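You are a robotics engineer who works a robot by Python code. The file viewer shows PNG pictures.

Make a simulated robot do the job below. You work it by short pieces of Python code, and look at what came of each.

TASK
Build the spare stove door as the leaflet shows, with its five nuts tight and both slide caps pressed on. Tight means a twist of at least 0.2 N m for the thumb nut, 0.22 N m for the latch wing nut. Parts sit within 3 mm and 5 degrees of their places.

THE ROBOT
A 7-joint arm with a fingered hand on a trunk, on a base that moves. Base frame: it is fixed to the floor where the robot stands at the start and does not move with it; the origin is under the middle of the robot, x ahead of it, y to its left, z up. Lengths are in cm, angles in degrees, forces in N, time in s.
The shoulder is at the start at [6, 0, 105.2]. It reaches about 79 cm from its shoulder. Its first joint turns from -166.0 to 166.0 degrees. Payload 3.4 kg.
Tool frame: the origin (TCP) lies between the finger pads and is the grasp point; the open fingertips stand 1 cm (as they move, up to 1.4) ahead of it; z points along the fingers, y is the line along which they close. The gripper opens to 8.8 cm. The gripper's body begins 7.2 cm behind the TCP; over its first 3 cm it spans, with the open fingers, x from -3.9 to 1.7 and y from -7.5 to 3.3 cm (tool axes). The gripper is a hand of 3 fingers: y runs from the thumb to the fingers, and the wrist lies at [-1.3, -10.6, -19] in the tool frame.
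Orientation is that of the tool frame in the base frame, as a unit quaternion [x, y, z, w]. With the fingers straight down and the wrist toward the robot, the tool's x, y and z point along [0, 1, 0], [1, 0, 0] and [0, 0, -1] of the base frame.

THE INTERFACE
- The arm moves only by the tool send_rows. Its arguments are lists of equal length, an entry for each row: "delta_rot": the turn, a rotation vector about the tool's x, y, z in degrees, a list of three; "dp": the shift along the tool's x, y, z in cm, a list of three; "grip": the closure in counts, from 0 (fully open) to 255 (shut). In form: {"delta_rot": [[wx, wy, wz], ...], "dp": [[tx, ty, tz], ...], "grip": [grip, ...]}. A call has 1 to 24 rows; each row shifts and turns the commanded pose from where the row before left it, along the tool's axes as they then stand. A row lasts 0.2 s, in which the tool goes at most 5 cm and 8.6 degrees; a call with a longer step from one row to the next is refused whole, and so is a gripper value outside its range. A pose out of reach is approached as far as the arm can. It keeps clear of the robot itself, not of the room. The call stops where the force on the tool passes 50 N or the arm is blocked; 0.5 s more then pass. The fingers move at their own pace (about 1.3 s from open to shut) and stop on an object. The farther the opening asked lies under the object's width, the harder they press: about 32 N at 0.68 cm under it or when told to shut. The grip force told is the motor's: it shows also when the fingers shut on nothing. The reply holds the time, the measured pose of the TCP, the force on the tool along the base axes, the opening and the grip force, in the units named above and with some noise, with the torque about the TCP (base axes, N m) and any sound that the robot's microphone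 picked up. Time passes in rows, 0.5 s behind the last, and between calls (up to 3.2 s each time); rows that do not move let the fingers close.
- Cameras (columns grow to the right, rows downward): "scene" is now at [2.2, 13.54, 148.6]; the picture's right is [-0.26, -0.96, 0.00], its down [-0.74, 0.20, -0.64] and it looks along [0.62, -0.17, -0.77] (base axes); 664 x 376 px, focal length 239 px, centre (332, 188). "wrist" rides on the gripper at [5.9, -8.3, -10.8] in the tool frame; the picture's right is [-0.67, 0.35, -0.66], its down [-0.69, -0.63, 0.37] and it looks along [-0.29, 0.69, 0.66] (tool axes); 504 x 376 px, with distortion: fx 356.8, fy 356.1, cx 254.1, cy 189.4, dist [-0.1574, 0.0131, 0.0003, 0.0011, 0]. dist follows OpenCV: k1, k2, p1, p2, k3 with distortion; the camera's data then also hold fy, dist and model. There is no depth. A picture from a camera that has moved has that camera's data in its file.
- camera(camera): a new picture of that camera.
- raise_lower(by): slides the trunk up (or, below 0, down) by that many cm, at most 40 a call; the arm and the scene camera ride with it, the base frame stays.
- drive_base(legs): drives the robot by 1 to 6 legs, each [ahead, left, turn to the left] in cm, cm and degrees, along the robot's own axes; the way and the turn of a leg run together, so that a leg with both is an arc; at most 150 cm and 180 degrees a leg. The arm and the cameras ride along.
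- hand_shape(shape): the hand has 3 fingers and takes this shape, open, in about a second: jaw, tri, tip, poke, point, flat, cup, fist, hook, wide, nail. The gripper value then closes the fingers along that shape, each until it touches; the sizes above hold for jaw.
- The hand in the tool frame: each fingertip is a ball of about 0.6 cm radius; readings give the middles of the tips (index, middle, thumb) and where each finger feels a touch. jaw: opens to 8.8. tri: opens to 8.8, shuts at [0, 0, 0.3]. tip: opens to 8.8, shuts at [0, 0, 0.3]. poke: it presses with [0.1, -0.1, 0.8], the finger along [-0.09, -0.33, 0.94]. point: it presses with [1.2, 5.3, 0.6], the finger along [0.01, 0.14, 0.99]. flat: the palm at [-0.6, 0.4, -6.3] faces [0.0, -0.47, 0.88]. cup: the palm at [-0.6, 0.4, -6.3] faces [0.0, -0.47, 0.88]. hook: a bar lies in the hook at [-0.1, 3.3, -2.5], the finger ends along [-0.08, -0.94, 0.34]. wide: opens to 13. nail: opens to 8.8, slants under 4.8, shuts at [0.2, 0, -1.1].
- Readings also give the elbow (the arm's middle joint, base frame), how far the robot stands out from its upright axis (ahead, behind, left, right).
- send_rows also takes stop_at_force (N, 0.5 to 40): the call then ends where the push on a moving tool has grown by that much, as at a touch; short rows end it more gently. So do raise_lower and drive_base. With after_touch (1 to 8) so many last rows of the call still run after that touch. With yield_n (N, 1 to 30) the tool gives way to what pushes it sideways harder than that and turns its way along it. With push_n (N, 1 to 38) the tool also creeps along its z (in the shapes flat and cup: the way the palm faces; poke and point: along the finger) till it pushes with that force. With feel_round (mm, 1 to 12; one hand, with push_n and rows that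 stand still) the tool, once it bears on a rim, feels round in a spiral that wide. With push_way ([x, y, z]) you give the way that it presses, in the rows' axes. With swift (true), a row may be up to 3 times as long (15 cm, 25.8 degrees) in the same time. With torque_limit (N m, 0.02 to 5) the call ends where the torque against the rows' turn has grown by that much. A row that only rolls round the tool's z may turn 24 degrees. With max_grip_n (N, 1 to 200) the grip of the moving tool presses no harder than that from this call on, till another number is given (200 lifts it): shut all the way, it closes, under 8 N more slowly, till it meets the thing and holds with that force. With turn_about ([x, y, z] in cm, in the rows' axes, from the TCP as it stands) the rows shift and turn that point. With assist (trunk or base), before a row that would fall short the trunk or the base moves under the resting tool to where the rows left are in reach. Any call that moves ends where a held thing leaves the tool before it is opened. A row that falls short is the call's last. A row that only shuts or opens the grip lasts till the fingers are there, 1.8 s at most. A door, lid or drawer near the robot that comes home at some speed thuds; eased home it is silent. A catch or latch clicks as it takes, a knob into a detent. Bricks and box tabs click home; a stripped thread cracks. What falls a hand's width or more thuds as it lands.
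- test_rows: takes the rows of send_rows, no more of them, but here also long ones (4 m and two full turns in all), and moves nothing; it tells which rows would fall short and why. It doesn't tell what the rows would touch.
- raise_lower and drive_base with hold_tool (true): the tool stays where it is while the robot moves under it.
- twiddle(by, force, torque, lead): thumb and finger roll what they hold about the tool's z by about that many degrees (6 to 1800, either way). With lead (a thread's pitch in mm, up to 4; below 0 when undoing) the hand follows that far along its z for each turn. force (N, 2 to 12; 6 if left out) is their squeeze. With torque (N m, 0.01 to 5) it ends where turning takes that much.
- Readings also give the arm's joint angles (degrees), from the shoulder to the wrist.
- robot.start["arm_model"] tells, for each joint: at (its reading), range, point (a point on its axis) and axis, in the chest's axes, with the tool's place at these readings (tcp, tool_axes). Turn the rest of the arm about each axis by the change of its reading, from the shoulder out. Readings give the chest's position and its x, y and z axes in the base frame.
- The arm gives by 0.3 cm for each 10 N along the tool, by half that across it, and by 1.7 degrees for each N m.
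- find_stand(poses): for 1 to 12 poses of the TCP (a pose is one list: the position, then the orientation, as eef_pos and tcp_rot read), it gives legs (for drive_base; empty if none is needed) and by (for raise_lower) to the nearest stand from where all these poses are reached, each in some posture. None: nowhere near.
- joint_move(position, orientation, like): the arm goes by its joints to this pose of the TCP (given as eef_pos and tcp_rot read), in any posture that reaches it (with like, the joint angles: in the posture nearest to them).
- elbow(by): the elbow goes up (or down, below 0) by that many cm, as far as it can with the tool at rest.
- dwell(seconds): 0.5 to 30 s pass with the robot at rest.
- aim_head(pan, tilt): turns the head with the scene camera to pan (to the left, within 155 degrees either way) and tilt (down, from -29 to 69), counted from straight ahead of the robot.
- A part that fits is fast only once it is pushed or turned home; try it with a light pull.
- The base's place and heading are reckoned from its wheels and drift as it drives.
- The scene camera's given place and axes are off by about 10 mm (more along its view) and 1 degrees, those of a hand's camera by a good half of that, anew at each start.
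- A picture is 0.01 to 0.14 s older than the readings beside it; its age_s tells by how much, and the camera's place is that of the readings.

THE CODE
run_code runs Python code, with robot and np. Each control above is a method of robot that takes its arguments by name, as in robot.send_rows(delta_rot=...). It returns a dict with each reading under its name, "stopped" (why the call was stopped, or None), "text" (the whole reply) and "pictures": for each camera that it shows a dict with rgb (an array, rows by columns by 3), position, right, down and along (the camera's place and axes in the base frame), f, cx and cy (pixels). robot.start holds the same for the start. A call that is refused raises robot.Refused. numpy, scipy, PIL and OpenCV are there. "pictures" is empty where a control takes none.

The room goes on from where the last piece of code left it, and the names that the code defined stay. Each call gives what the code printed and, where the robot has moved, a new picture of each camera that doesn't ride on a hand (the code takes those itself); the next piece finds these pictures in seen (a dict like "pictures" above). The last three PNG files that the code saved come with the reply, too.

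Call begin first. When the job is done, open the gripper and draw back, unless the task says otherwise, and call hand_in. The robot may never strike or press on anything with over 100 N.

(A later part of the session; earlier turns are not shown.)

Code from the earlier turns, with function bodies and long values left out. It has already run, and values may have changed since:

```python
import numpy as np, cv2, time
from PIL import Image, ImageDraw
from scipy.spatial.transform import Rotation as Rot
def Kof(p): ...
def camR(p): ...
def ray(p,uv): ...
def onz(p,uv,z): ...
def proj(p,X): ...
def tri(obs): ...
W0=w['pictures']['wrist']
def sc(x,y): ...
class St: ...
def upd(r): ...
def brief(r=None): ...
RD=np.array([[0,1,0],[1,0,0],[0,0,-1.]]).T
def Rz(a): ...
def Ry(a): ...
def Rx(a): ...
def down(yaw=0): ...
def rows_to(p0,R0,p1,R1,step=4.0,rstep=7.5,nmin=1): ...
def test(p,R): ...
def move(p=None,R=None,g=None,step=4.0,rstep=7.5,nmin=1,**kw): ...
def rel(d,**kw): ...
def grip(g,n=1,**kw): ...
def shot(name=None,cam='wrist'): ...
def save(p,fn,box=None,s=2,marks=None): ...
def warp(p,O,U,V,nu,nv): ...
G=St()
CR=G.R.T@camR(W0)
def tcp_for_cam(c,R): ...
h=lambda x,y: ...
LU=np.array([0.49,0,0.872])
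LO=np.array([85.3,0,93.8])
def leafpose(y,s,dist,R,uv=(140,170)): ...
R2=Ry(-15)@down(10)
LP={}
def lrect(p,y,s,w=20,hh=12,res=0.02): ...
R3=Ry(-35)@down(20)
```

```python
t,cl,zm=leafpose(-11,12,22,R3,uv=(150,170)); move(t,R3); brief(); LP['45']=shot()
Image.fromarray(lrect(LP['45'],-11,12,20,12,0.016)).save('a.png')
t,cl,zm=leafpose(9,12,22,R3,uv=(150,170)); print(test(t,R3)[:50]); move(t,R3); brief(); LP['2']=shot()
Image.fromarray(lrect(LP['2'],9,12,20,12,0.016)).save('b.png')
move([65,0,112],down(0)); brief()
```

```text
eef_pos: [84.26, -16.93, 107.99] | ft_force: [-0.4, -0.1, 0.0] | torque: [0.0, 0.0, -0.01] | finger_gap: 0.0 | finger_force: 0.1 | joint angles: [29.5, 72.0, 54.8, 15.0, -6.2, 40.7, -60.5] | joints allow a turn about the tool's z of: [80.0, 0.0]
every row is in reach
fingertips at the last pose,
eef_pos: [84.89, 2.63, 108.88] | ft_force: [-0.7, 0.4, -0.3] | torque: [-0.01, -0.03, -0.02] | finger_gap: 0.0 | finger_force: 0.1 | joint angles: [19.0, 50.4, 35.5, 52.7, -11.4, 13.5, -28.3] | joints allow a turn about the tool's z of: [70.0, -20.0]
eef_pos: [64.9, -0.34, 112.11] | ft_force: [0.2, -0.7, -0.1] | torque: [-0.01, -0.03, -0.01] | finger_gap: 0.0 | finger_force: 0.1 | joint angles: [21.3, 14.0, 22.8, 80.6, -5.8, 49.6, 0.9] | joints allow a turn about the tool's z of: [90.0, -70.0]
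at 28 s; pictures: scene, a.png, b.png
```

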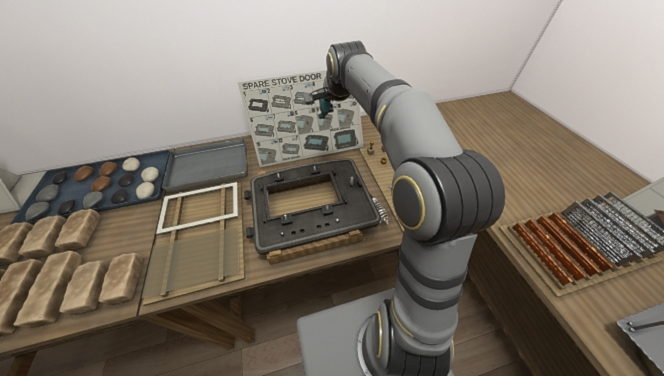

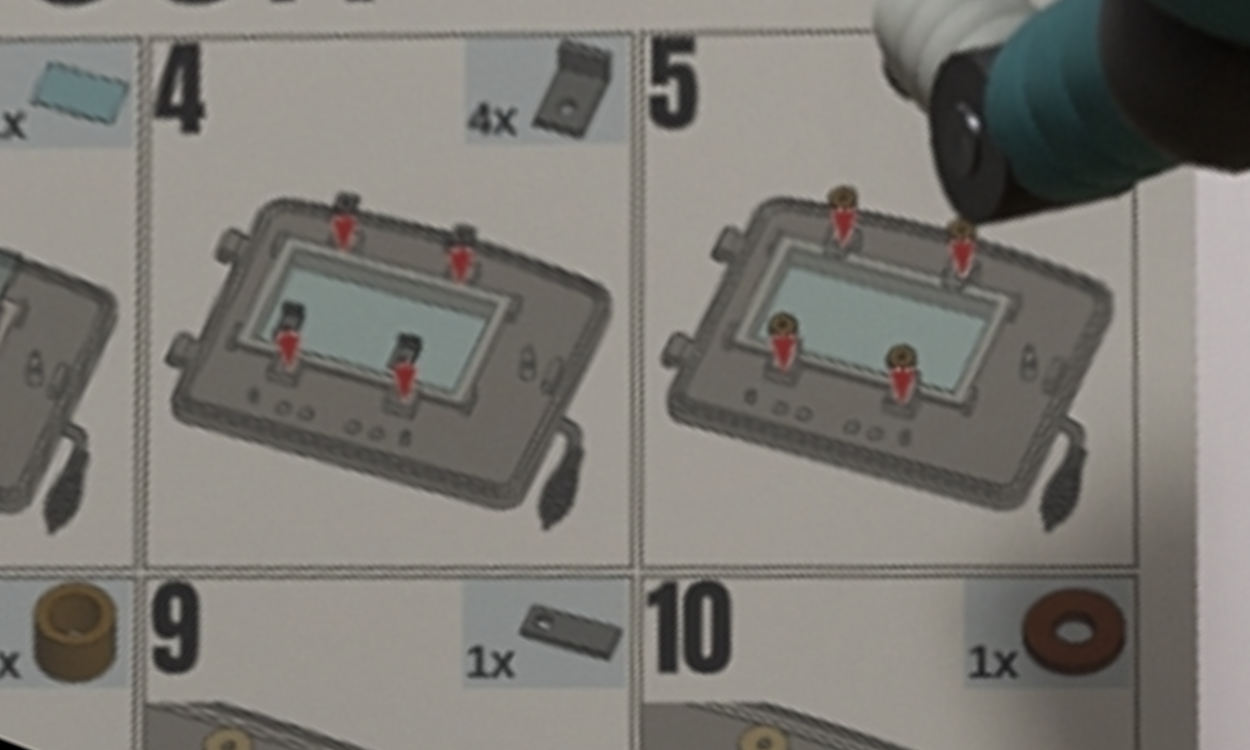

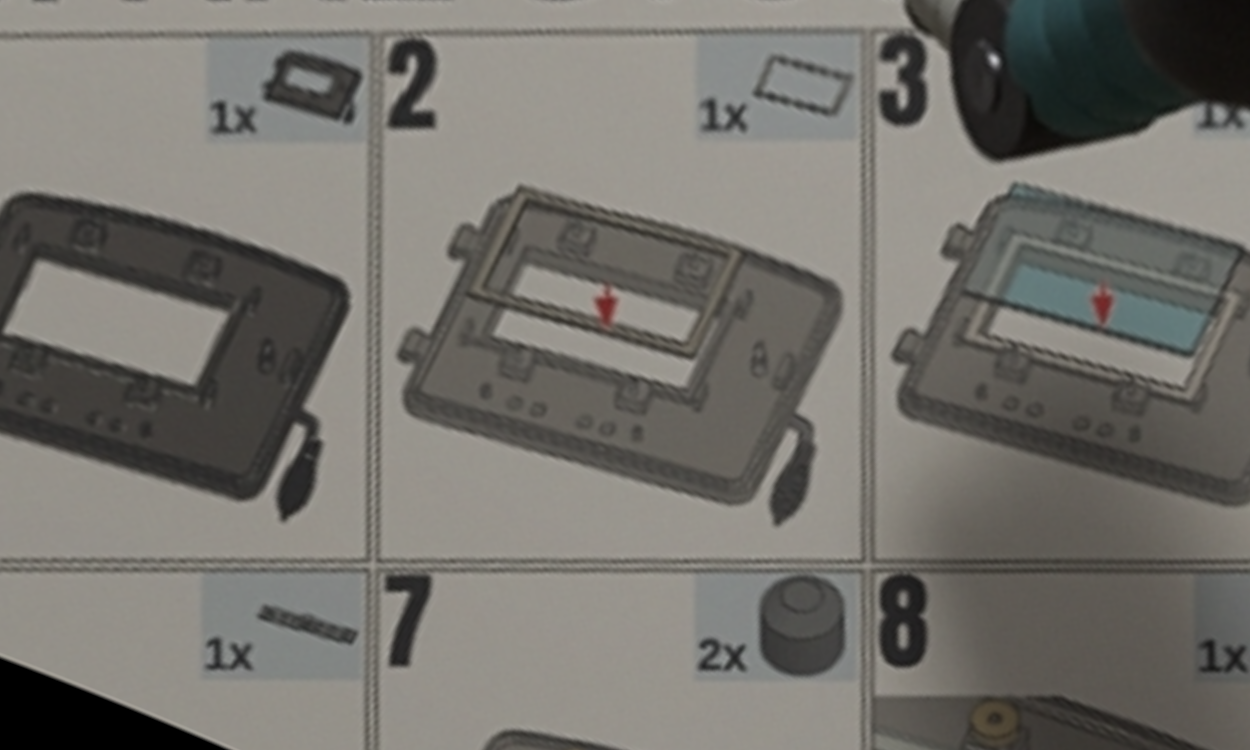

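```python
def lookpose(X,R,d,uv=(160,180)):
    M=R@CR
    pp={'position':np.zeros(3),'right':M[:,0],'down':M[:,1],'along':M[:,2],'f':356.8,'fy':356.1,'cx':254.1,'cy':189.4,'dist':W0['dist']}
    return tcp_for_cam(np.array(X)-ray(pp,uv)*d,R)
def top(p,x0,x1,y0,y1,z,res=0.025):
    # picture: up = +x, left = +y
    return warp(p,[x1,y1,z],[0,-res,0],[-res,0,0],int((y1-y0)/res),int((x1-x0)/res))
def gridsave(img,fn,x0,x1,y0,y1,res,st=5,marks=None):
    im=Image.fromarray(img); d=ImageDraw.Draw(im)
    for x in np.arange(np.ceil(x0/st)*st,x1,st):
        v=(x1-x)/res; d.line([0,v,12,v],fill=(255,255,0)); d.text((14,v-5),'%g'%x,fill=(255,255,0))
    for y in np.arange(np.ceil(y0/st)*st,y1,st):
        u=(y1-y)/res; d.line([u,0,u,12],fill=(255,255,0)); d.text((u-6,14),'%g'%y,fill=(255,255,0))
    if marks is not None:
        for m in marks:
            u=(y1-m[1])/res; v=(x1-m[0])/res
            d.line([u-6,v,u+6,v],fill=(255,0,0)); d.line([u,v-6,u,v+6],fill=(255,0,0))
    im.save(fn)
def topsave(p,fn,x0,x1,y0,y1,z,res=0.025,st=5,marks=None):
    gridsave(top(p,x0,x1,y0,y1,z,res),fn,x0,x1,y0,y1,res,st,marks)
SV=[]
Rv=Rz(-20)@Ry(30)@RD
for X in [[46,-30,85],[57,-30,85],[68,-30,85]]:
    t=lookpose(X,Rv,30); tx=test(t,Rv); print(t,tx[:100])
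    if tx.startswith('every'):
        move(t,Rv); SV.append(shot()); brief()
for i,f in zip(range(3),'abc'):
    if i<len(SV): save(SV[i],f+'.png')
```

```text
[ 43.41 -32.49 101.17] every row is in reach
fingertips at the last pose, as now bent (base frame): [[45.1, -32.6, 105.5], 
eef_pos: [42.8, -32.35, 100.72] | ft_force: [-0.1, -0.4, 0.7] | torque: [0.01, -0.03, -0.02] | finger_gap: 0.0 | finger_force: 0.0 | joint angles: [53.9, 23.6, 6.0, 82.5, 1.1, 67.9, -28.7] | joints allow a turn about the tool's z of: [130.0, -60.0]
[ 54.41 -32.49 101.17] every row is in reach
fingertips at the last pose, as now bent (base frame): [[56.7, -32.7, 105.9], 
eef_pos: [54.44, -32.32, 101.3] | ft_force: [0.4, -0.4, 0.4] | torque: [-0.01, -0.02, -0.01] | finger_gap: 0.0 | finger_force: 0.0 | joint angles: [42.2, 48.5, 6.2, 42.1, -2.4, 83.2, -18.0] | joints allow a turn about the tool's z of: [70.0, -10.0]
[ 65.41 -32.49 101.17] would fall short: row 1 (row 1: the arm is stretched; short by 8.5 cm and 0.0 degrees; no clear post
at 33 s; pictures: scene, a.png, b.png
```

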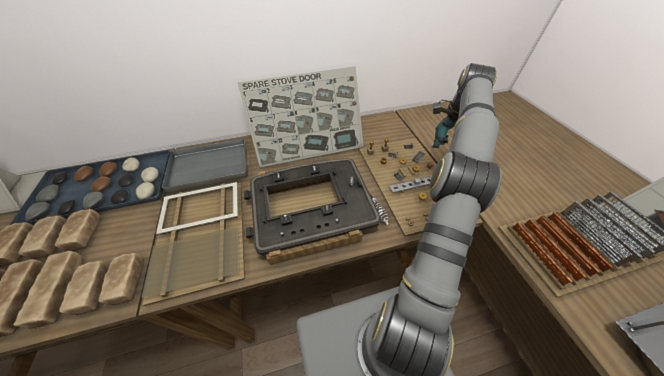

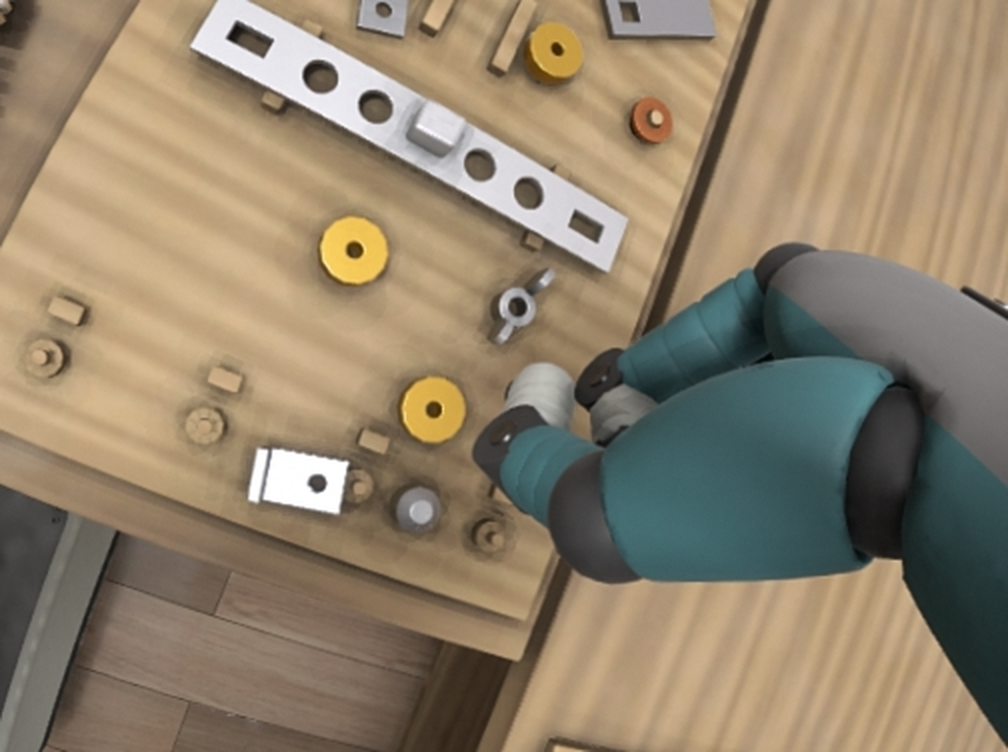

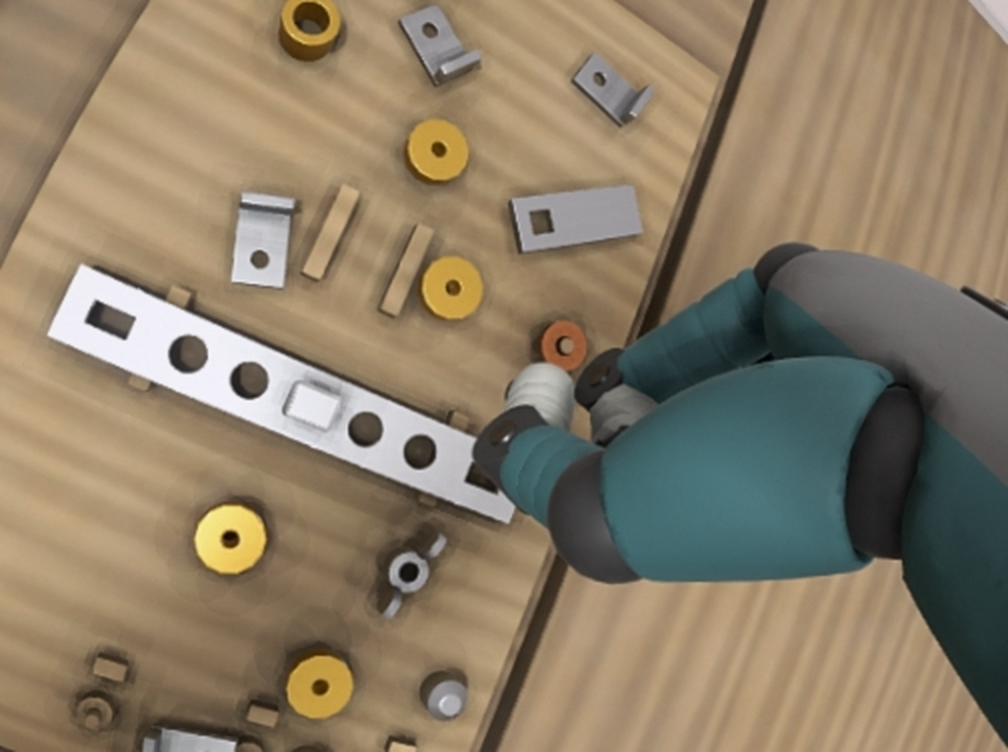

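```python
def goto(p,R,tol=0.06,it=2,**kw):
    r=move(p,R,**kw)
    for i in range(it):
        if r['stopped']: break
        e=np.linalg.norm(G.p-p); a=np.degrees(np.linalg.norm(Rot.from_matrix(G.R.T@R).as_rotvec()))
        if e<tol and a<0.3: break
        r=move(p,R)
    return r
def view(X,yaw,pitch,d,uv=(160,180),roll=0,lst=None,zmin=94):
    R=Rz(yaw)@Ry(pitch)@Rx(roll)@RD
    t=lookpose(X,R,d,uv); tx=test(t,R)
    if t[2]<zmin: print('low',t); return None
    if not tx.startswith('every'): print('skip',X,yaw,pitch,t,tx[:120]); return None
    r=move(t,R)
    upd(robot.dwell(seconds=0.5))
    p=shot(); (SV if lst is None else lst).append(p); print(len(SV if lst is None else lst)-1,X,yaw,pitch,G.p,G.r['joint angles'])
    return p
view([68,-28,85],-20,0,28)
view([68,-28,85],20,0,28)
view([60,-32,85],40,0,28)
view([50,-32,85],40,0,28)
view([48,-32,85],0,0,28)
view([48,-32,85],-45,0,28)
view([48,-32,85],-80,0,28)
view([60,-32,85],-60,0,28)
view([60,-30,85],-20,15,28)
def sheet(ps,fn,s=1,nc=3):
    n=len(ps); nr=(n+nc-1)//nc
    ims=[Image.fromarray(p['rgb'] if isinstance(p,dict) else p) for p in ps]
    w,h=int(ims[0].width*s),int(ims[0].height*s)
    im=Image.new('RGB',(w*nc,h*nr))
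    for i,q in enumerate(ims): im.paste(q.resize((w,h),Image.LANCZOS),((i%nc)*w,(i//nc)*h))
    im.save(fn)
sheet(SV[2:],'a.png')
```

```text
2 [68, -28, 85] -20 0 [ 59.19 -28.59  96.79] [47.5, 26.5, 13.9, 91.9, 8.6, 26.5, -23.9]
3 [68, -28, 85] 20 0 [ 61.46 -33.9   96.47] [57.2, 57.4, 29.1, 44.9, 9.7, 64.4, -67.1]
skip [60, -32, 85] 40 0 [ 55.86 -39.91  96.62] would fall short: row 1 (row 1: the arm is stretched; short by 3.9 cm and 10.0 degrees; no clear posture reaches the las
4 [50, -32, 85] 40 0 [ 45.81 -40.22  96.58] [76.7, 56.1, 32.6, 48.4, 10.2, 84.7, -97.5]
5 [48, -32, 85] 0 0 [ 39.87 -35.27  96.89] [96.2, 20.8, 34.1, 103.5, 31.0, 46.6, -84.8]
6 [48, -32, 85] -45 0 [ 39.8  -28.38  96.55] [91.9, -6.7, 39.5, 132.1, 27.2, 17.9, -29.6]
7 [48, -32, 85] -80 0 [ 43.11 -24.51  96.54] [123.4, -34.7, 82.8, 127.3, 16.7, 30.6, 34.4]
8 [60, -32, 85] -60 0 [ 53.24 -26.38  96.62] [152.0, -28.7, 113.0, 109.4, 18.1, 25.7, 17.9]
skip [60, -30, 85] -20 15 [ 54.17 -31.5   98.37] would fall short: row 1 (row 1: joint 1 at its end (1 is at the shoulder); short by 2.1 cm and 15.0 degrees; another pos
at 48 s; pictures: scene, a.png
```

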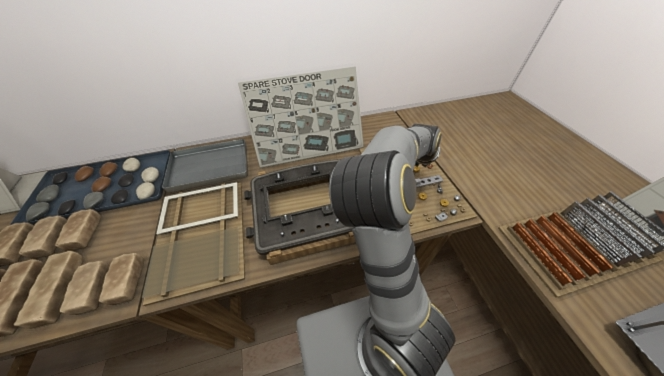

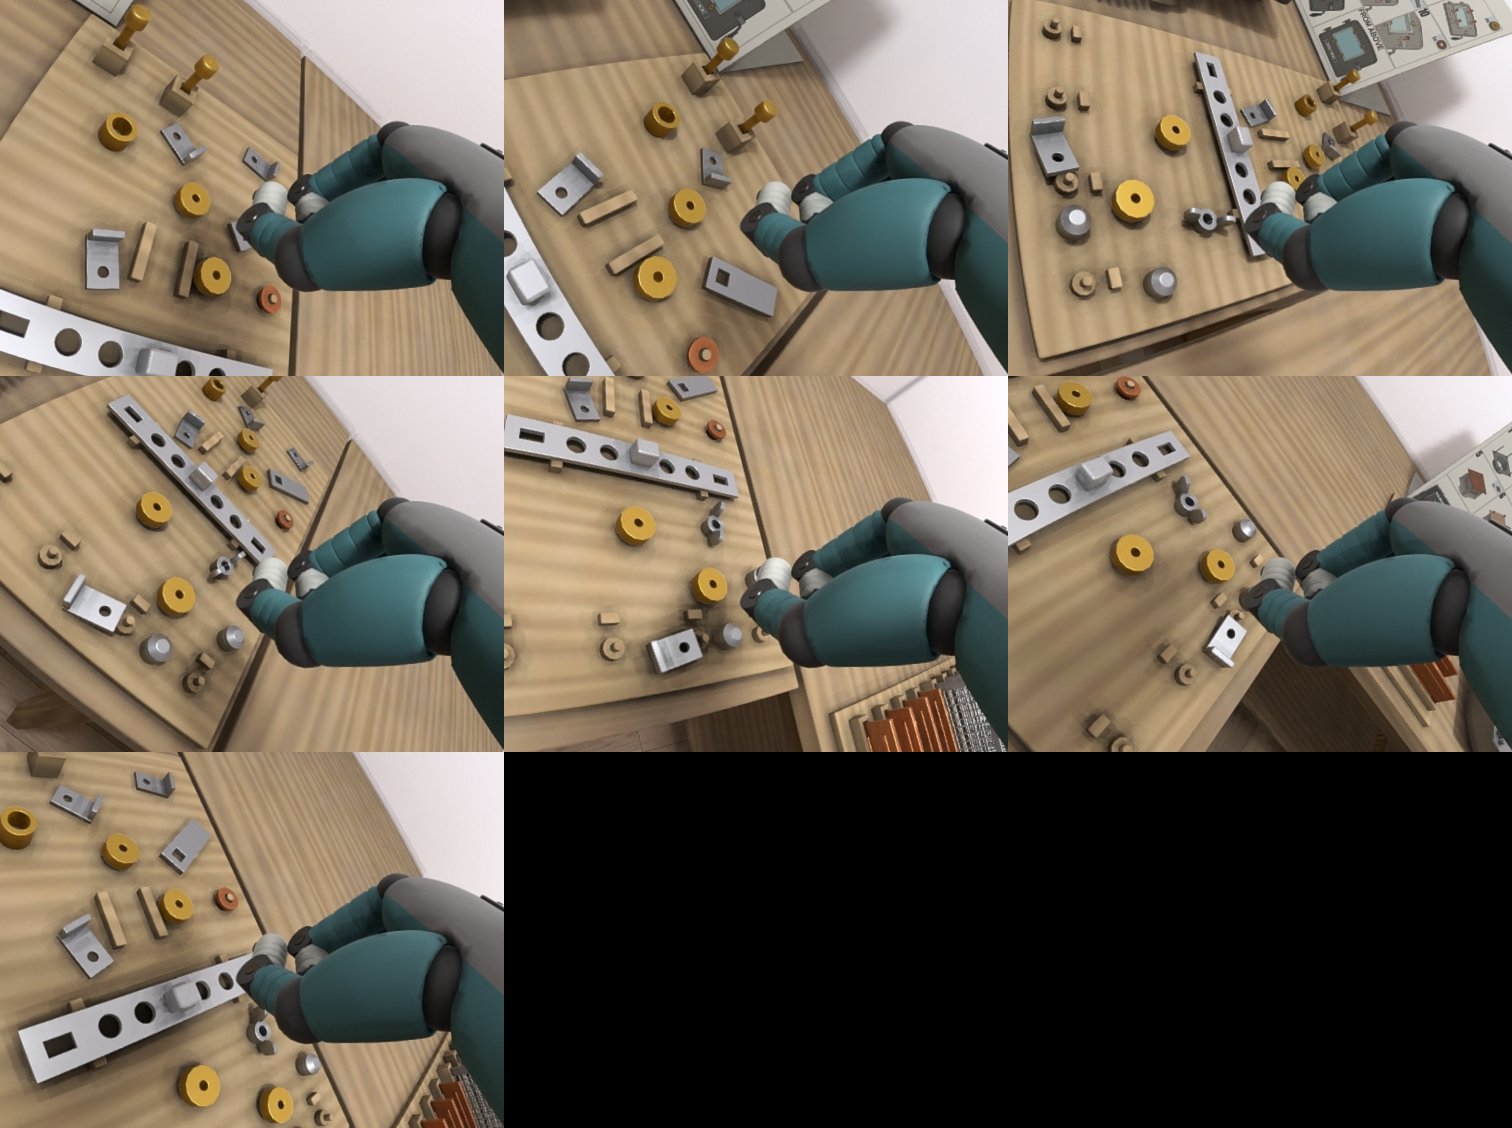

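```python
def shp(i,x,y,nc=3): # sheet px -> px, i = index in sheet
    return (x-(i%nc)*504,y-(i//nc)*376)
obs={}
def add(n,v,uv): obs.setdefault(n,{})[v]=np.array(uv,float)
for n,a in dict(N1=(354,249),N2=(434,409),N4=(557,49),WN=(517,306),K1=(317,483),K2=(383,9),WP=(655,118),C1=(419,510)).items(): add(n,0,h(*a))
for n,a in dict(N1=(230,539),N2=(320,687),N4=(453,287),N3=(438,149),WN=(409,572),K2=(260,259),K3=(430,29),K4=(599,77),WP=(566,344),C2=(449,701)).items(): add(n,1,h(*a))
D={0:dict(N3=(195,198),N4=(216,275),K2=(103,271),K3=(177,139),K4=(256,159),WP=(273,299)),
1:dict(N3=(689,205),N4=(657,276),K2=(561,192),K3=(712,166),WP=(706,354)),
2:dict(N1=(1176,130),N2=(1135,198),WN=(1207,218),K1=(1058,157),C1=(1076,217),C2=(1165,281)),
3:dict(N1=(156,508),N2=(178,594),WN=(224,567),K1=(105,610),C1=(159,648),C2=(236,636),N3=(250,440),N4=(252,478),WP=(287,519)),
4:dict(N1=(638,524),N2=(713,584),WN=(715,524),K1=(684,647),C1=(734,634),N4=(669,410),WP=(718,429)),
5:dict(N1=(1135,552),N2=(1220,565),WN=(1190,501),K1=(1230,633),C2=(1249,529),N4=(1075,397),WP=(1130,383)),
6:dict(N1=(202,1085),N2=(280,1105),WN=(263,1031),N3=(122,849),N4=(179,903),K2=(93,956),K3=(67,798),K4=(146,781),WP=(229,897),C2=(312,1064))}
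for i,d in D.items():
    for n,a in d.items(): add(n,i+2,shp(i,*a))
from scipy.optimize import least_squares
def corr(p,he):
    q=dict(p); M=camR(p)
    q['position']=np.array(p['position'])+M@he[:3]
    M2=M@Rot.from_rotvec(he[3:6],degrees=True).as_matrix()
    q['right'],q['down'],q['along']=M2.T
    if len(he)>6: q['f']=p['f']*(1+he[6]/100); q['fy']=p['fy']*(1+he[6]/100)
    return q
def BA(obs,V,he0=np.zeros(6),prior=True):
    names=list(obs)
    X0=np.array([tri([(V[v],uv) for v,uv in obs[n].items()])[0] for n in names])
    nh=len(he0)
    def res(x):
        he=x[:nh];X=x[nh:].reshape(-1,3);r=[];Q={}
        for n,Xi in zip(names,X):
            for v,uv in obs[n].items():
                if v not in Q: Q[v]=corr(V[v],he)
                r.extend(proj(Q[v],Xi)-uv)
        return np.r_[r,he*1.0]
    s=least_squares(res,np.r_[he0,X0.ravel()],loss='soft_l1')
    he=s.x[:nh];X=dict(zip(names,s.x[nh:].reshape(-1,3)))
    r0=res(np.r_[he0,X0.ravel()])
    print('rms before',r0.std(),'after',s.fun.std(),'he',he, 'sd',np.sqrt(np.diag(np.linalg.inv(s.jac.T@s.jac)))[:nh]*s.fun.std())
    return he,X
he,X=BA(obs,SV)
for n in X: print(n,X[n],{v:np.round(proj(corr(SV[v],he),X[n])-uv,1).tolist() for v,uv in obs[n].items()})
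print(G.r['eef_pos'],G.r['tcp_rot'])
```

```text
rms before 2.575809083364158 after 0.9944073434850819 he [-0.53 -0.15  0.1   0.35  0.17  0.69] sd [0.15 0.12 0.08 0.24 0.26 0.13]
N1 [ 49.89 -28.47  87.2 ] {0: [-0.1, 1.0], 1: [0.8, -0.5], 4: [-0.6, -1.4], 5: [0.9, -0.1], 6: [-0.7, 0.5], 7: [-2.2, 0.1], 8: [2.6, -0.3]}
N2 [ 45.48 -33.65  87.23] {0: [-0.5, 0.7], 1: [0.0, -0.5], 4: [-0.1, -1.8], 5: [1.2, 1.0], 6: [-1.2, 1.6], 7: [-1.0, -0.6], 8: [1.9, -0.9]}
N4 [ 62.13 -32.85  87.1 ] {0: [-0.2, 0.9], 1: [0.6, 0.2], 2: [-0.4, 0.7], 3: [0.2, 0.2], 5: [0.4, -0.2], 6: [-1.0, -0.3], 7: [-1.7, -3.4], 8: [0.4, 0.5]}
WN [ 50.77 -35.51  86.9 ] {0: [-0.0, 1.0], 1: [-0.0, -0.3], 4: [0.1, -0.3], 5: [1.3, -0.4], 6: [-0.1, 2.0], 7: [-2.6, 0.4], 8: [0.7, -0.6]}
K1 [ 41.3  -30.61  86.78] {0: [0.3, 0.3], 4: [0.4, -1.8], 5: [1.2, 1.0], 6: [-0.4, 1.1], 7: [-0.8, -0.1]}
K2 [ 60.09 -25.49  86.16] {0: [-0.2, 0.4], 1: [0.8, -0.4], 2: [-0.6, 0.7], 3: [-0.0, -0.5], 8: [0.2, -0.5]}
WP [ 62.07 -38.58  86.92] {0: [0.4, 0.4], 1: [0.6, 0.7], 2: [-0.2, 0.0], 3: [-0.5, -0.7], 5: [0.8, 0.1], 6: [-0.3, 0.0], 7: [-1.9, 0.4], 8: [1.1, -0.4]}
C1 [ 41.65 -34.64  87.11] {0: [0.1, 0.5], 4: [-0.0, 0.1], 5: [2.2, -0.8], 6: [-1.2, 1.9]}
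N3 [ 67.22 -30.05  86.98] {1: [0.6, 0.1], 2: [-0.9, 0.7], 3: [-0.2, 0.1], 5: [0.1, -0.4], 8: [0.0, -1.0]}
K3 [ 72.87 -27.99  85.45] {1: [3.0, 1.8], 2: [-0.8, -1.0], 3: [0.6, -1.2], 8: [0.0, 1.2]}
K4 [ 74.78 -35.65  86.34] {1: [0.1, 0.3], 2: [-1.7, 0.1], 8: [0.5, -0.7]}
C2 [ 46.13 -39.12  87.04] {1: [-0.2, -0.1], 4: [-1.5, -0.9], 5: [0.1, 1.9], 7: [-1.9, -1.6], 8: [2.1, -1.2]}
[53.24, -26.38, 96.62] [0.966, 0.258, 0.003, 0.003]
at 48 s; pictures: none, as the robot has not moved
```

```python
t0=time.time()
ps=[shot() for i in range(6)]
print(time.time()-t0)
for p in ps: print(p['position'],np.round(p['along'],4).tolist())
for i in range(4):
    r=upd(robot.dwell(seconds=0.5)); print(r['clock'],r['eef_pos'],r['tcp_rot'],r['ft_force'],r['torque'])
print(robot.camera(camera='wrist').keys())
def crop(p,X,r=40,s=5):
    u,v=proj(p,X); 
    M=np.array([[s,0,r*s-u*s],[0,s,r*s-v*s]],float)
    return cv2.warpAffine(p['rgb'],M,(2*r*s,2*r*s),flags=cv2.INTER_CUBIC)
sheet([crop(corr(SV[v],he),X['K1'],50,4) for v in (0,4,5,6,7)]+[crop(corr(SV[v],he),X['K3'],40,5) for v in (1,2,3,8)]+[crop(corr(SV[v],he),X['K2'],40,5) for v in (2,3,8)],'a.png',nc=4)
```

```text
3.1048567295074463
[ 53.99 -16.19 107.32] [0.1032, -0.746, -0.6579]
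[ 53.99 -16.19 107.32] [0.1032, -0.746, -0.6579]
[ 53.99 -16.19 107.32] [0.1032, -0.746, -0.6579]
[ 53.99 -16.19 107.32] [0.1032, -0.746, -0.6579]
[ 53.99 -16.19 107.32] [0.1032, -0.746, -0.6579]
[ 53.99 -16.19 107.32] [0.1032, -0.746, -0.6579]
48.3 [53.23, -26.38, 96.62] [0.966, 0.258, 0.003, 0.003] [-0.2, -0.2, 0.0] [0.0, -0.01, 0.05]
48.8 [53.23, -26.39, 96.62] [0.966, 0.258, 0.003, 0.003] [0.2, -0.1, 0.1] [0.0, 0.01, 0.01]
49.3 [53.23, -26.38, 96.62] [0.966, 0.258, 0.003, 0.003] [0.2, 0.0, -0.4] [-0.01, 0.01, -0.02]
49.8 [53.23, -26.38, 96.62] [0.966, 0.258, 0.003, 0.003] [-0.9, -0.1, -1.1] [0.0, 0.02, -0.01]
dict_keys(['stopped', 'text', 'taken', 'pictures'])
at 50 s; pictures: scene, a.png
```

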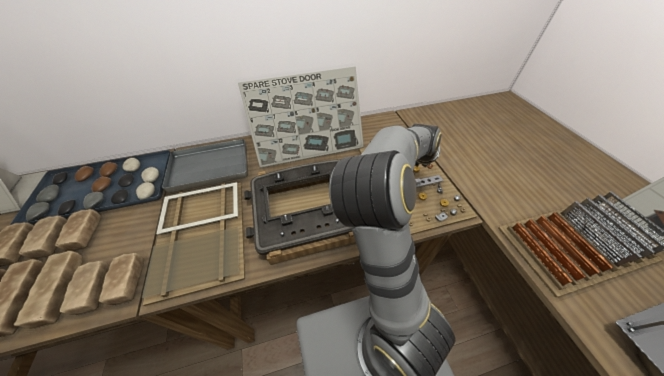

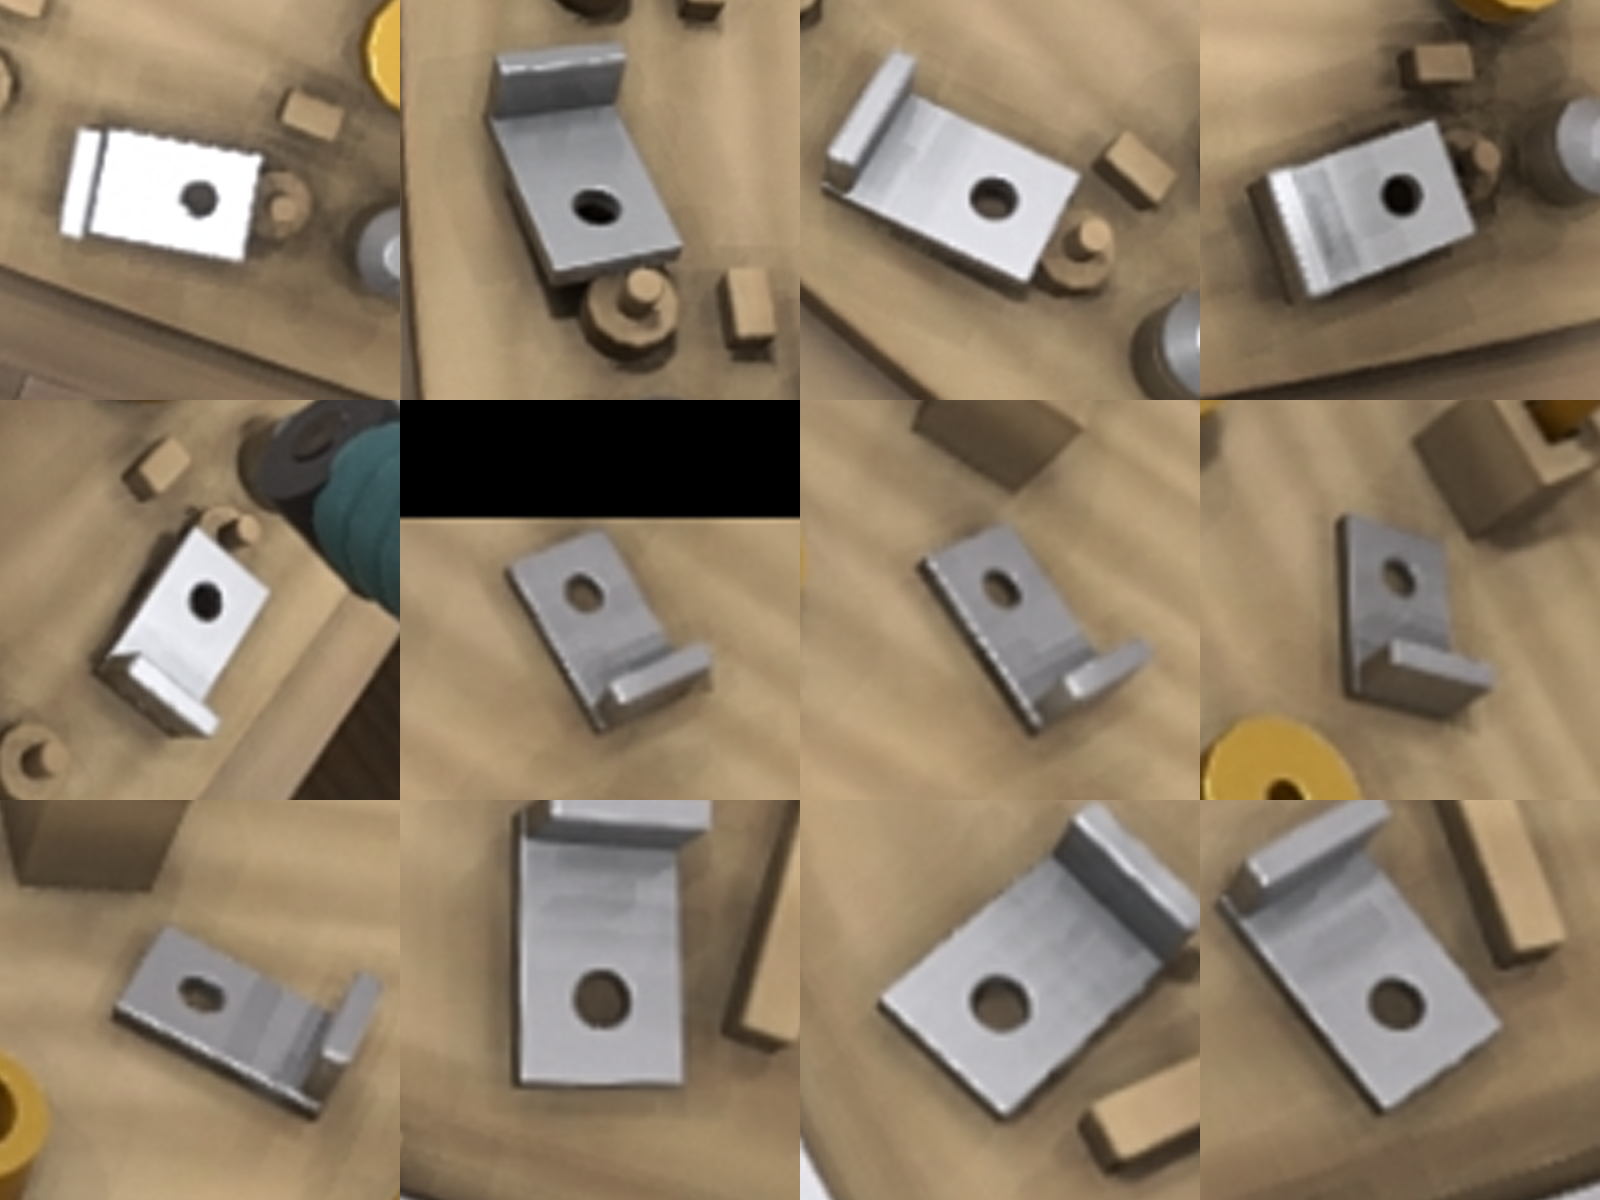

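```python
def quat(R): return Rot.from_matrix(R).as_quat().tolist()
def jm(p,R,like=None):
    kw={} if like is None else dict(like=list(like))
    r=upd(robot.joint_move(position=[float(v) for v in p],orientation=quat(R),**kw)); brief(); return r
rel([0,0,12])
jm([52,-5,108],down(-10),[8,5,0,100,0,45,0])
DV=[]
view([58,-3,90],0,0,26,lst=DV,zmin=98)
view([58,-3,90],-40,20,26,lst=DV,zmin=98)
view([52,3,90],-20,30,26,lst=DV,zmin=98)
view([52,15,90],-20,30,26,lst=DV,zmin=98)
view([63,15,90],0,20,26,lst=DV,zmin=98)
view([63,5,90],0,20,26,lst=DV,zmin=98)
sheet(DV,'a.png')
```

```text
eef_pos: [51.92, -4.94, 107.96] | ft_force: [-0.2, 0.5, -0.6] | torque: [-0.02, 0.0, -0.01] | finger_gap: 0.0 | finger_force: 0.0 | joint angles: [11.6, -14.1, 2.3, 118.4, -0.2, 38.5, 0.8]
0 [58, -3, 90] 0 0 [50.73 -6.61 99.96] [4.7, -9.7, -11.3, 129.5, 18.7, 25.7, -30.5]
1 [58, -3, 90] -40 20 [ 53.41  -3.63 101.79] [7.9, 5.3, 4.4, 104.8, -12.7, 56.6, 42.1]
2 [52, 3, 90] -20 30 [ 49.56  -0.11 102.22] [8.4, 4.1, 6.4, 105.2, -2.5, 63.9, 18.7]
3 [52, 15, 90] -20 30 [ 49.98  11.95 102.39] [-3.2, 8.2, 14.4, 100.3, -7.0, 66.3, 39.7]
4 [63, 15, 90] 0 20 [ 59.96  11.61 101.73] [-2.2, 22.9, 15.0, 82.8, -12.2, 59.0, 20.1]
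5 [63, 5, 90] 0 20 [ 59.85   1.4  101.88] [10.3, 20.1, 12.9, 86.3, -5.2, 57.5, 3.5]
at 66 s; pictures: scene, a.png
```

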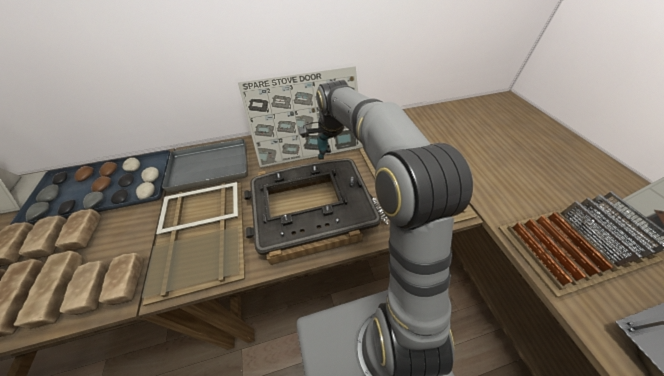

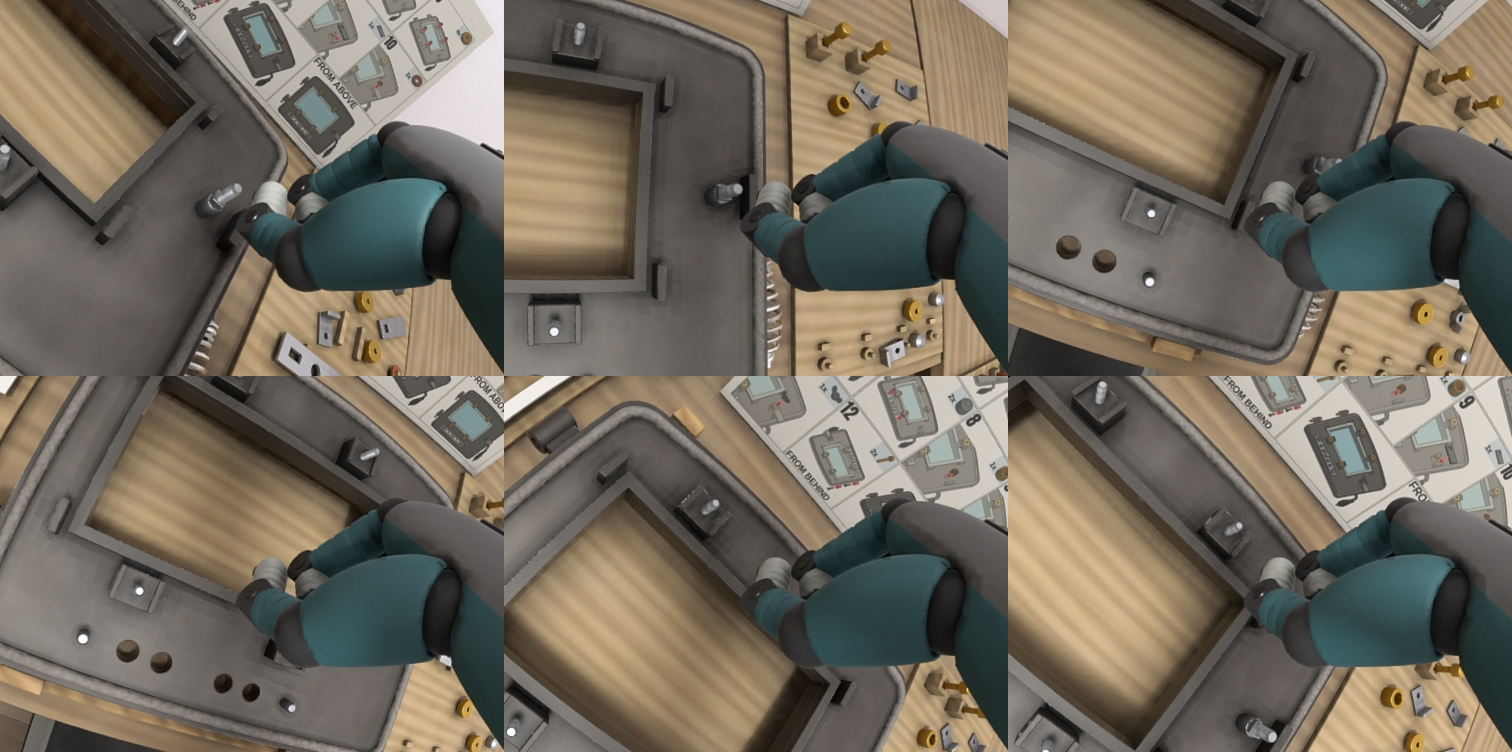

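```python
view([63,22,90],50,10,26,lst=DV,zmin=98)
view([50,22,90],50,10,26,lst=DV,zmin=98)
view([50,20,90],10,0,26,lst=DV,zmin=98)
view([50,10,90],60,0,28,lst=DV,zmin=98)
view([49,8,90],0,0,28,lst=DV,zmin=98)
view([58,8,90],-20,20,40,lst=DV,zmin=98)
sheet(DV[6:],'a.png')
```

```text
6 [63, 22, 90] 50 10 [ 62.28  15.7  101.11] [8.7, 30.0, 29.0, 78.3, 1.8, 52.4, -36.5]
7 [50, 22, 90] 50 10 [ 49.51  15.92 100.95] [17.5, 1.1, 34.4, 113.5, 20.0, 44.2, -44.9]
8 [50, 20, 90] 10 0 [ 43.47  15.14 100.12] [21.3, -30.8, 43.8, 138.9, 24.7, 29.3, -3.1]
9 [50, 10, 90] 60 0 [ 48.62   1.12 101.69] [3.7, -1.8, -12.1, 118.2, 41.6, 60.9, -95.7]
skip [49, 8, 90] 0 0 [ 40.74   4.6  101.62] would fall short: row 1 (row 1: joint 4 at its end (1 is at the shoulder); short by 0.9 cm and 5.0 degrees; the last pos
10 [58, 8, 90] -20 20 [ 50.68   8.15 115.11] [1.9, -0.2, 15.7, 86.9, -9.6, 79.1, 34.4]
at 79 s; pictures: scene, a.png
```

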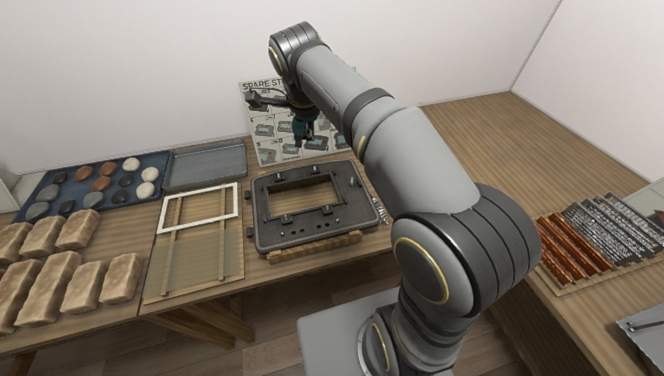

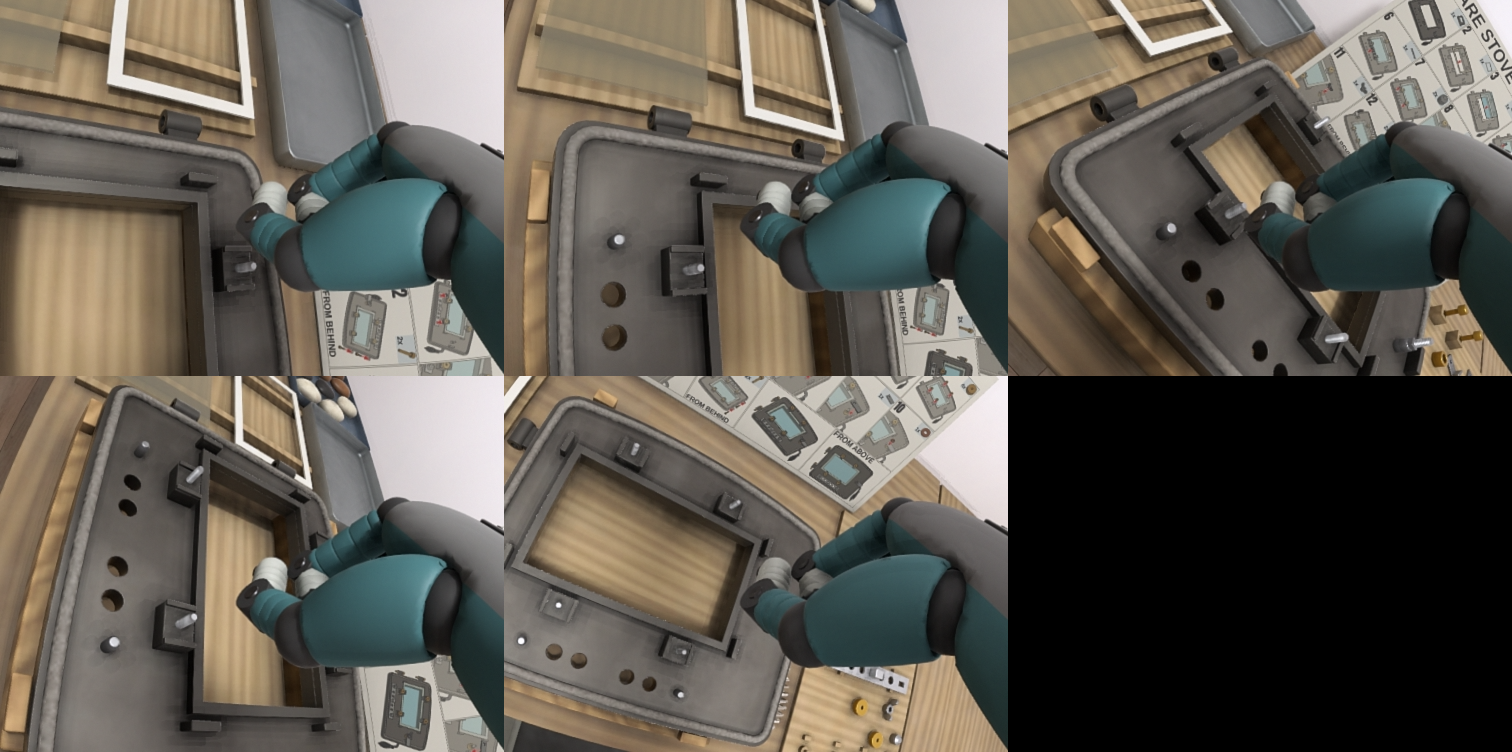

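```python
AV=SV+DV; o=len(SV)
D={0:dict(S4=(184,33),SP=(237,188),S2=(4,150)),
1:dict(S4=(581,27),SP=(736,189),S2=(554,331)),
2:dict(S2=(1151,213),P2=(1150,282),H3=(1068,247),H4=(1104,261),SP=(1339,161)),
3:dict(S1=(139,591),P1=(82,638),H1=(127,651),H2=(161,662),H3=(223,683),H4=(251,692),P2=(291,708),S3=(374,452)),
4:dict(S3=(714,504),S1=(511,732)),
5:dict(S3=(1102,385),S4=(1238,526),SP=(1272,734))}
for i,d in D.items():
    for n,a in d.items(): add(n,o+i,shp(i,*a))
D={0:dict(S3=(252,267)),1:dict(P1=(619,240),S1=(700,268),H1=(613,294),H2=(614,338)),
2:dict(P1=(1171,228),H1=(1191,271),H2=(1214,299),H3=(1260,351),S2=(1344,338),S3=(1325,122),SP=(1426,342)),
3:dict(P1=(145,445),H1=(132,482),H2=(127,507),H3=(117,566),H4=(112,600),P2=(114,641),S1=(199,470),S2=(192,618)),
4:dict(S1=(558,605),P1=(521,641),H1=(554,652),H2=(579,661),H3=(626,677),H4=(649,684),P2=(681,695),S2=(682,652),S3=(636,449),S4=(738,503))}
for i,d in D.items():
    for n,a in d.items(): add(n,o+6+i,shp(i,*a))
he,X=BA(obs,AV)
for n in X: print(n,X[n],{v:np.round(proj(corr(AV[v],he),X[n])-uv,1).tolist() for v,uv in obs[n].items()})
ims=[]
for n in ['S1','S2','SP']:
    for v in list(obs[n])[:4]:
        q=corr(AV[v],he); c=crop(q,X[n]-[0,0,1.2],40,5); ims.append(np.clip(c.astype(float)**0.7*255**0.3*1.15,0,255).astype(np.uint8))
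sheet(ims,'a.png',nc=4)
```

```text
rms before 9.424344697727719 after 9.696903745034946 he [-0.71 -0.12  0.1   0.44  0.58  0.55] sd [0.77 0.62 0.52 1.23 1.3  0.89]
N1 [ 49.88 -28.49  87.17] {0: [-0.0, 1.0], 1: [0.4, -0.5], 4: [-0.9, -1.3], 5: [0.8, 0.1], 6: [-0.6, 0.4], 7: [-2.1, -0.2], 8: [2.6, -0.3]}
N2 [ 45.48 -33.69  87.21] {0: [-0.5, 0.8], 1: [-0.3, -0.4], 4: [-0.0, -1.5], 5: [1.4, 1.2], 6: [-1.2, 1.6], 7: [-1.1, -0.9], 8: [1.5, -1.1]}
N4 [ 62.12 -32.86  87.12] {0: [-0.2, 1.2], 1: [0.5, 0.3], 2: [-0.5, 0.8], 3: [0.2, 0.2], 5: [-0.0, -0.1], 6: [-1.0, -0.6], 7: [-1.4, -4.4], 8: [0.5, 0.2]}
WN [ 50.77 -35.53  86.91] {0: [-0.0, 1.1], 1: [-0.4, -0.1], 4: [0.1, -0.3], 5: [1.2, -0.3], 6: [-0.1, 1.9], 7: [-2.5, -0.0], 8: [0.6, -0.7]}
K1 [ 41.3  -30.63  86.76] {0: [0.1, 0.2], 4: [0.2, -2.0], 5: [1.4, 1.1], 6: [-0.3, 1.1], 7: [-1.0, -0.3]}
K2 [ 60.09 -25.52  86.11] {0: [0.1, 0.6], 1: [0.7, -0.6], 2: [-0.7, 0.8], 3: [-0.2, -0.5], 8: [0.2, -0.8]}
WP [ 62.06 -38.59  86.96] {0: [0.3, 0.9], 1: [0.3, 1.0], 2: [-0.4, 0.1], 3: [-0.3, -0.6], 5: [0.3, 0.3], 6: [-0.4, -0.1], 7: [-1.6, -0.4], 8: [1.1, -0.5]}
C1 [ 41.66 -34.67  87.1 ] {0: [0.0, 0.5], 4: [0.1, 0.1], 5: [2.4, -0.6], 6: [-1.3, 1.8]}
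N3 [ 67.21 -30.06  87.  ] {1: [0.6, 0.1], 2: [-0.9, 0.6], 3: [-0.2, -0.0], 5: [-0.3, -0.2], 8: [0.3, -1.6]}
K3 [ 72.88 -28.02  85.42] {1: [3.3, 2.0], 2: [-1.0, -0.9], 3: [0.3, -0.9], 8: [0.1, 0.5]}
K4 [ 74.8  -35.67  86.35] {1: [0.1, 0.6], 2: [-2.1, 0.1], 8: [0.5, -1.3]}
C2 [ 46.14 -39.15  87.05] {1: [-0.6, -0.0], 4: [-1.1, -0.7], 5: [0.2, 2.0], 7: [-2.2, -1.8], 8: [1.6, -1.4]}
S4 [66.71  3.92 94.08] {9: [1.8, -0.1], 10: [0.5, 0.2], 14: [-1.2, 0.0], 19: [-0.7, -0.8]}
SP [57.59 -5.91 95.04] {9: [0.5, 1.3], 10: [0.4, -0.9], 11: [-2.0, -0.1], 14: [-1.7, 0.1], 17: [3.7, -0.7]}
S2 [49.72  4.23 94.37] {9: [0.1, 2.1], 10: [-0.5, 0.3], 11: [-0.9, -1.4], 17: [0.1, 0.2], 18: [0.8, -0.1], 19: [1.5, 0.3]}
P2 [45.65  2.49 92.64] {11: [-1.6, -0.9], 12: [1.0, 0.4], 18: [0.0, 0.7], 19: [-0.4, 0.4]}
H3 [45.76  7.89 91.25] {11: [-1.1, -1.1], 12: [0.3, 0.3], 17: [-0.5, 1.2], 18: [0.6, 0.2], 19: [0.6, 0.2]}
H4 [45.71  5.47 91.22] {11: [-0.9, -0.9], 12: [0.2, 0.3], 18: [-0.0, 0.4], 19: [0.4, 0.5]}
S1 [49.8  16.22 94.46] {12: [1.0, 0.9], 13: [2.2, -1.9], 16: [-1.0, -1.6], 18: [0.6, -1.5], 19: [0.1, 1.4]}
P1 [45.93 18.09 92.5 ] {12: [1.4, 0.0], 16: [0.7, -2.1], 17: [-0.4, 1.7], 18: [-0.0, -0.3], 19: [-0.2, -0.0]}
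H1 [45.86 15.11 91.24] {12: [0.9, -0.0], 16: [0.7, -1.4], 17: [-0.2, 1.6], 18: [0.1, -0.0], 19: [-0.5, 0.3]}
H2 [45.83 12.71 91.2 ] {12: [0.3, 0.5], 16: [0.6, -2.7], 17: [0.1, 1.7], 18: [0.2, 0.5], 19: [-0.6, 0.0]}
S3 [66.62 15.92 94.24] {12: [-125.7, -87.3], 13: [1.8, 0.2], 14: [-0.7, 3.7], 15: [-0.6, 0.3], 17: [0.5, -0.2], 19: [0.5, -1.5]}
at 79 s; pictures: a.png
```

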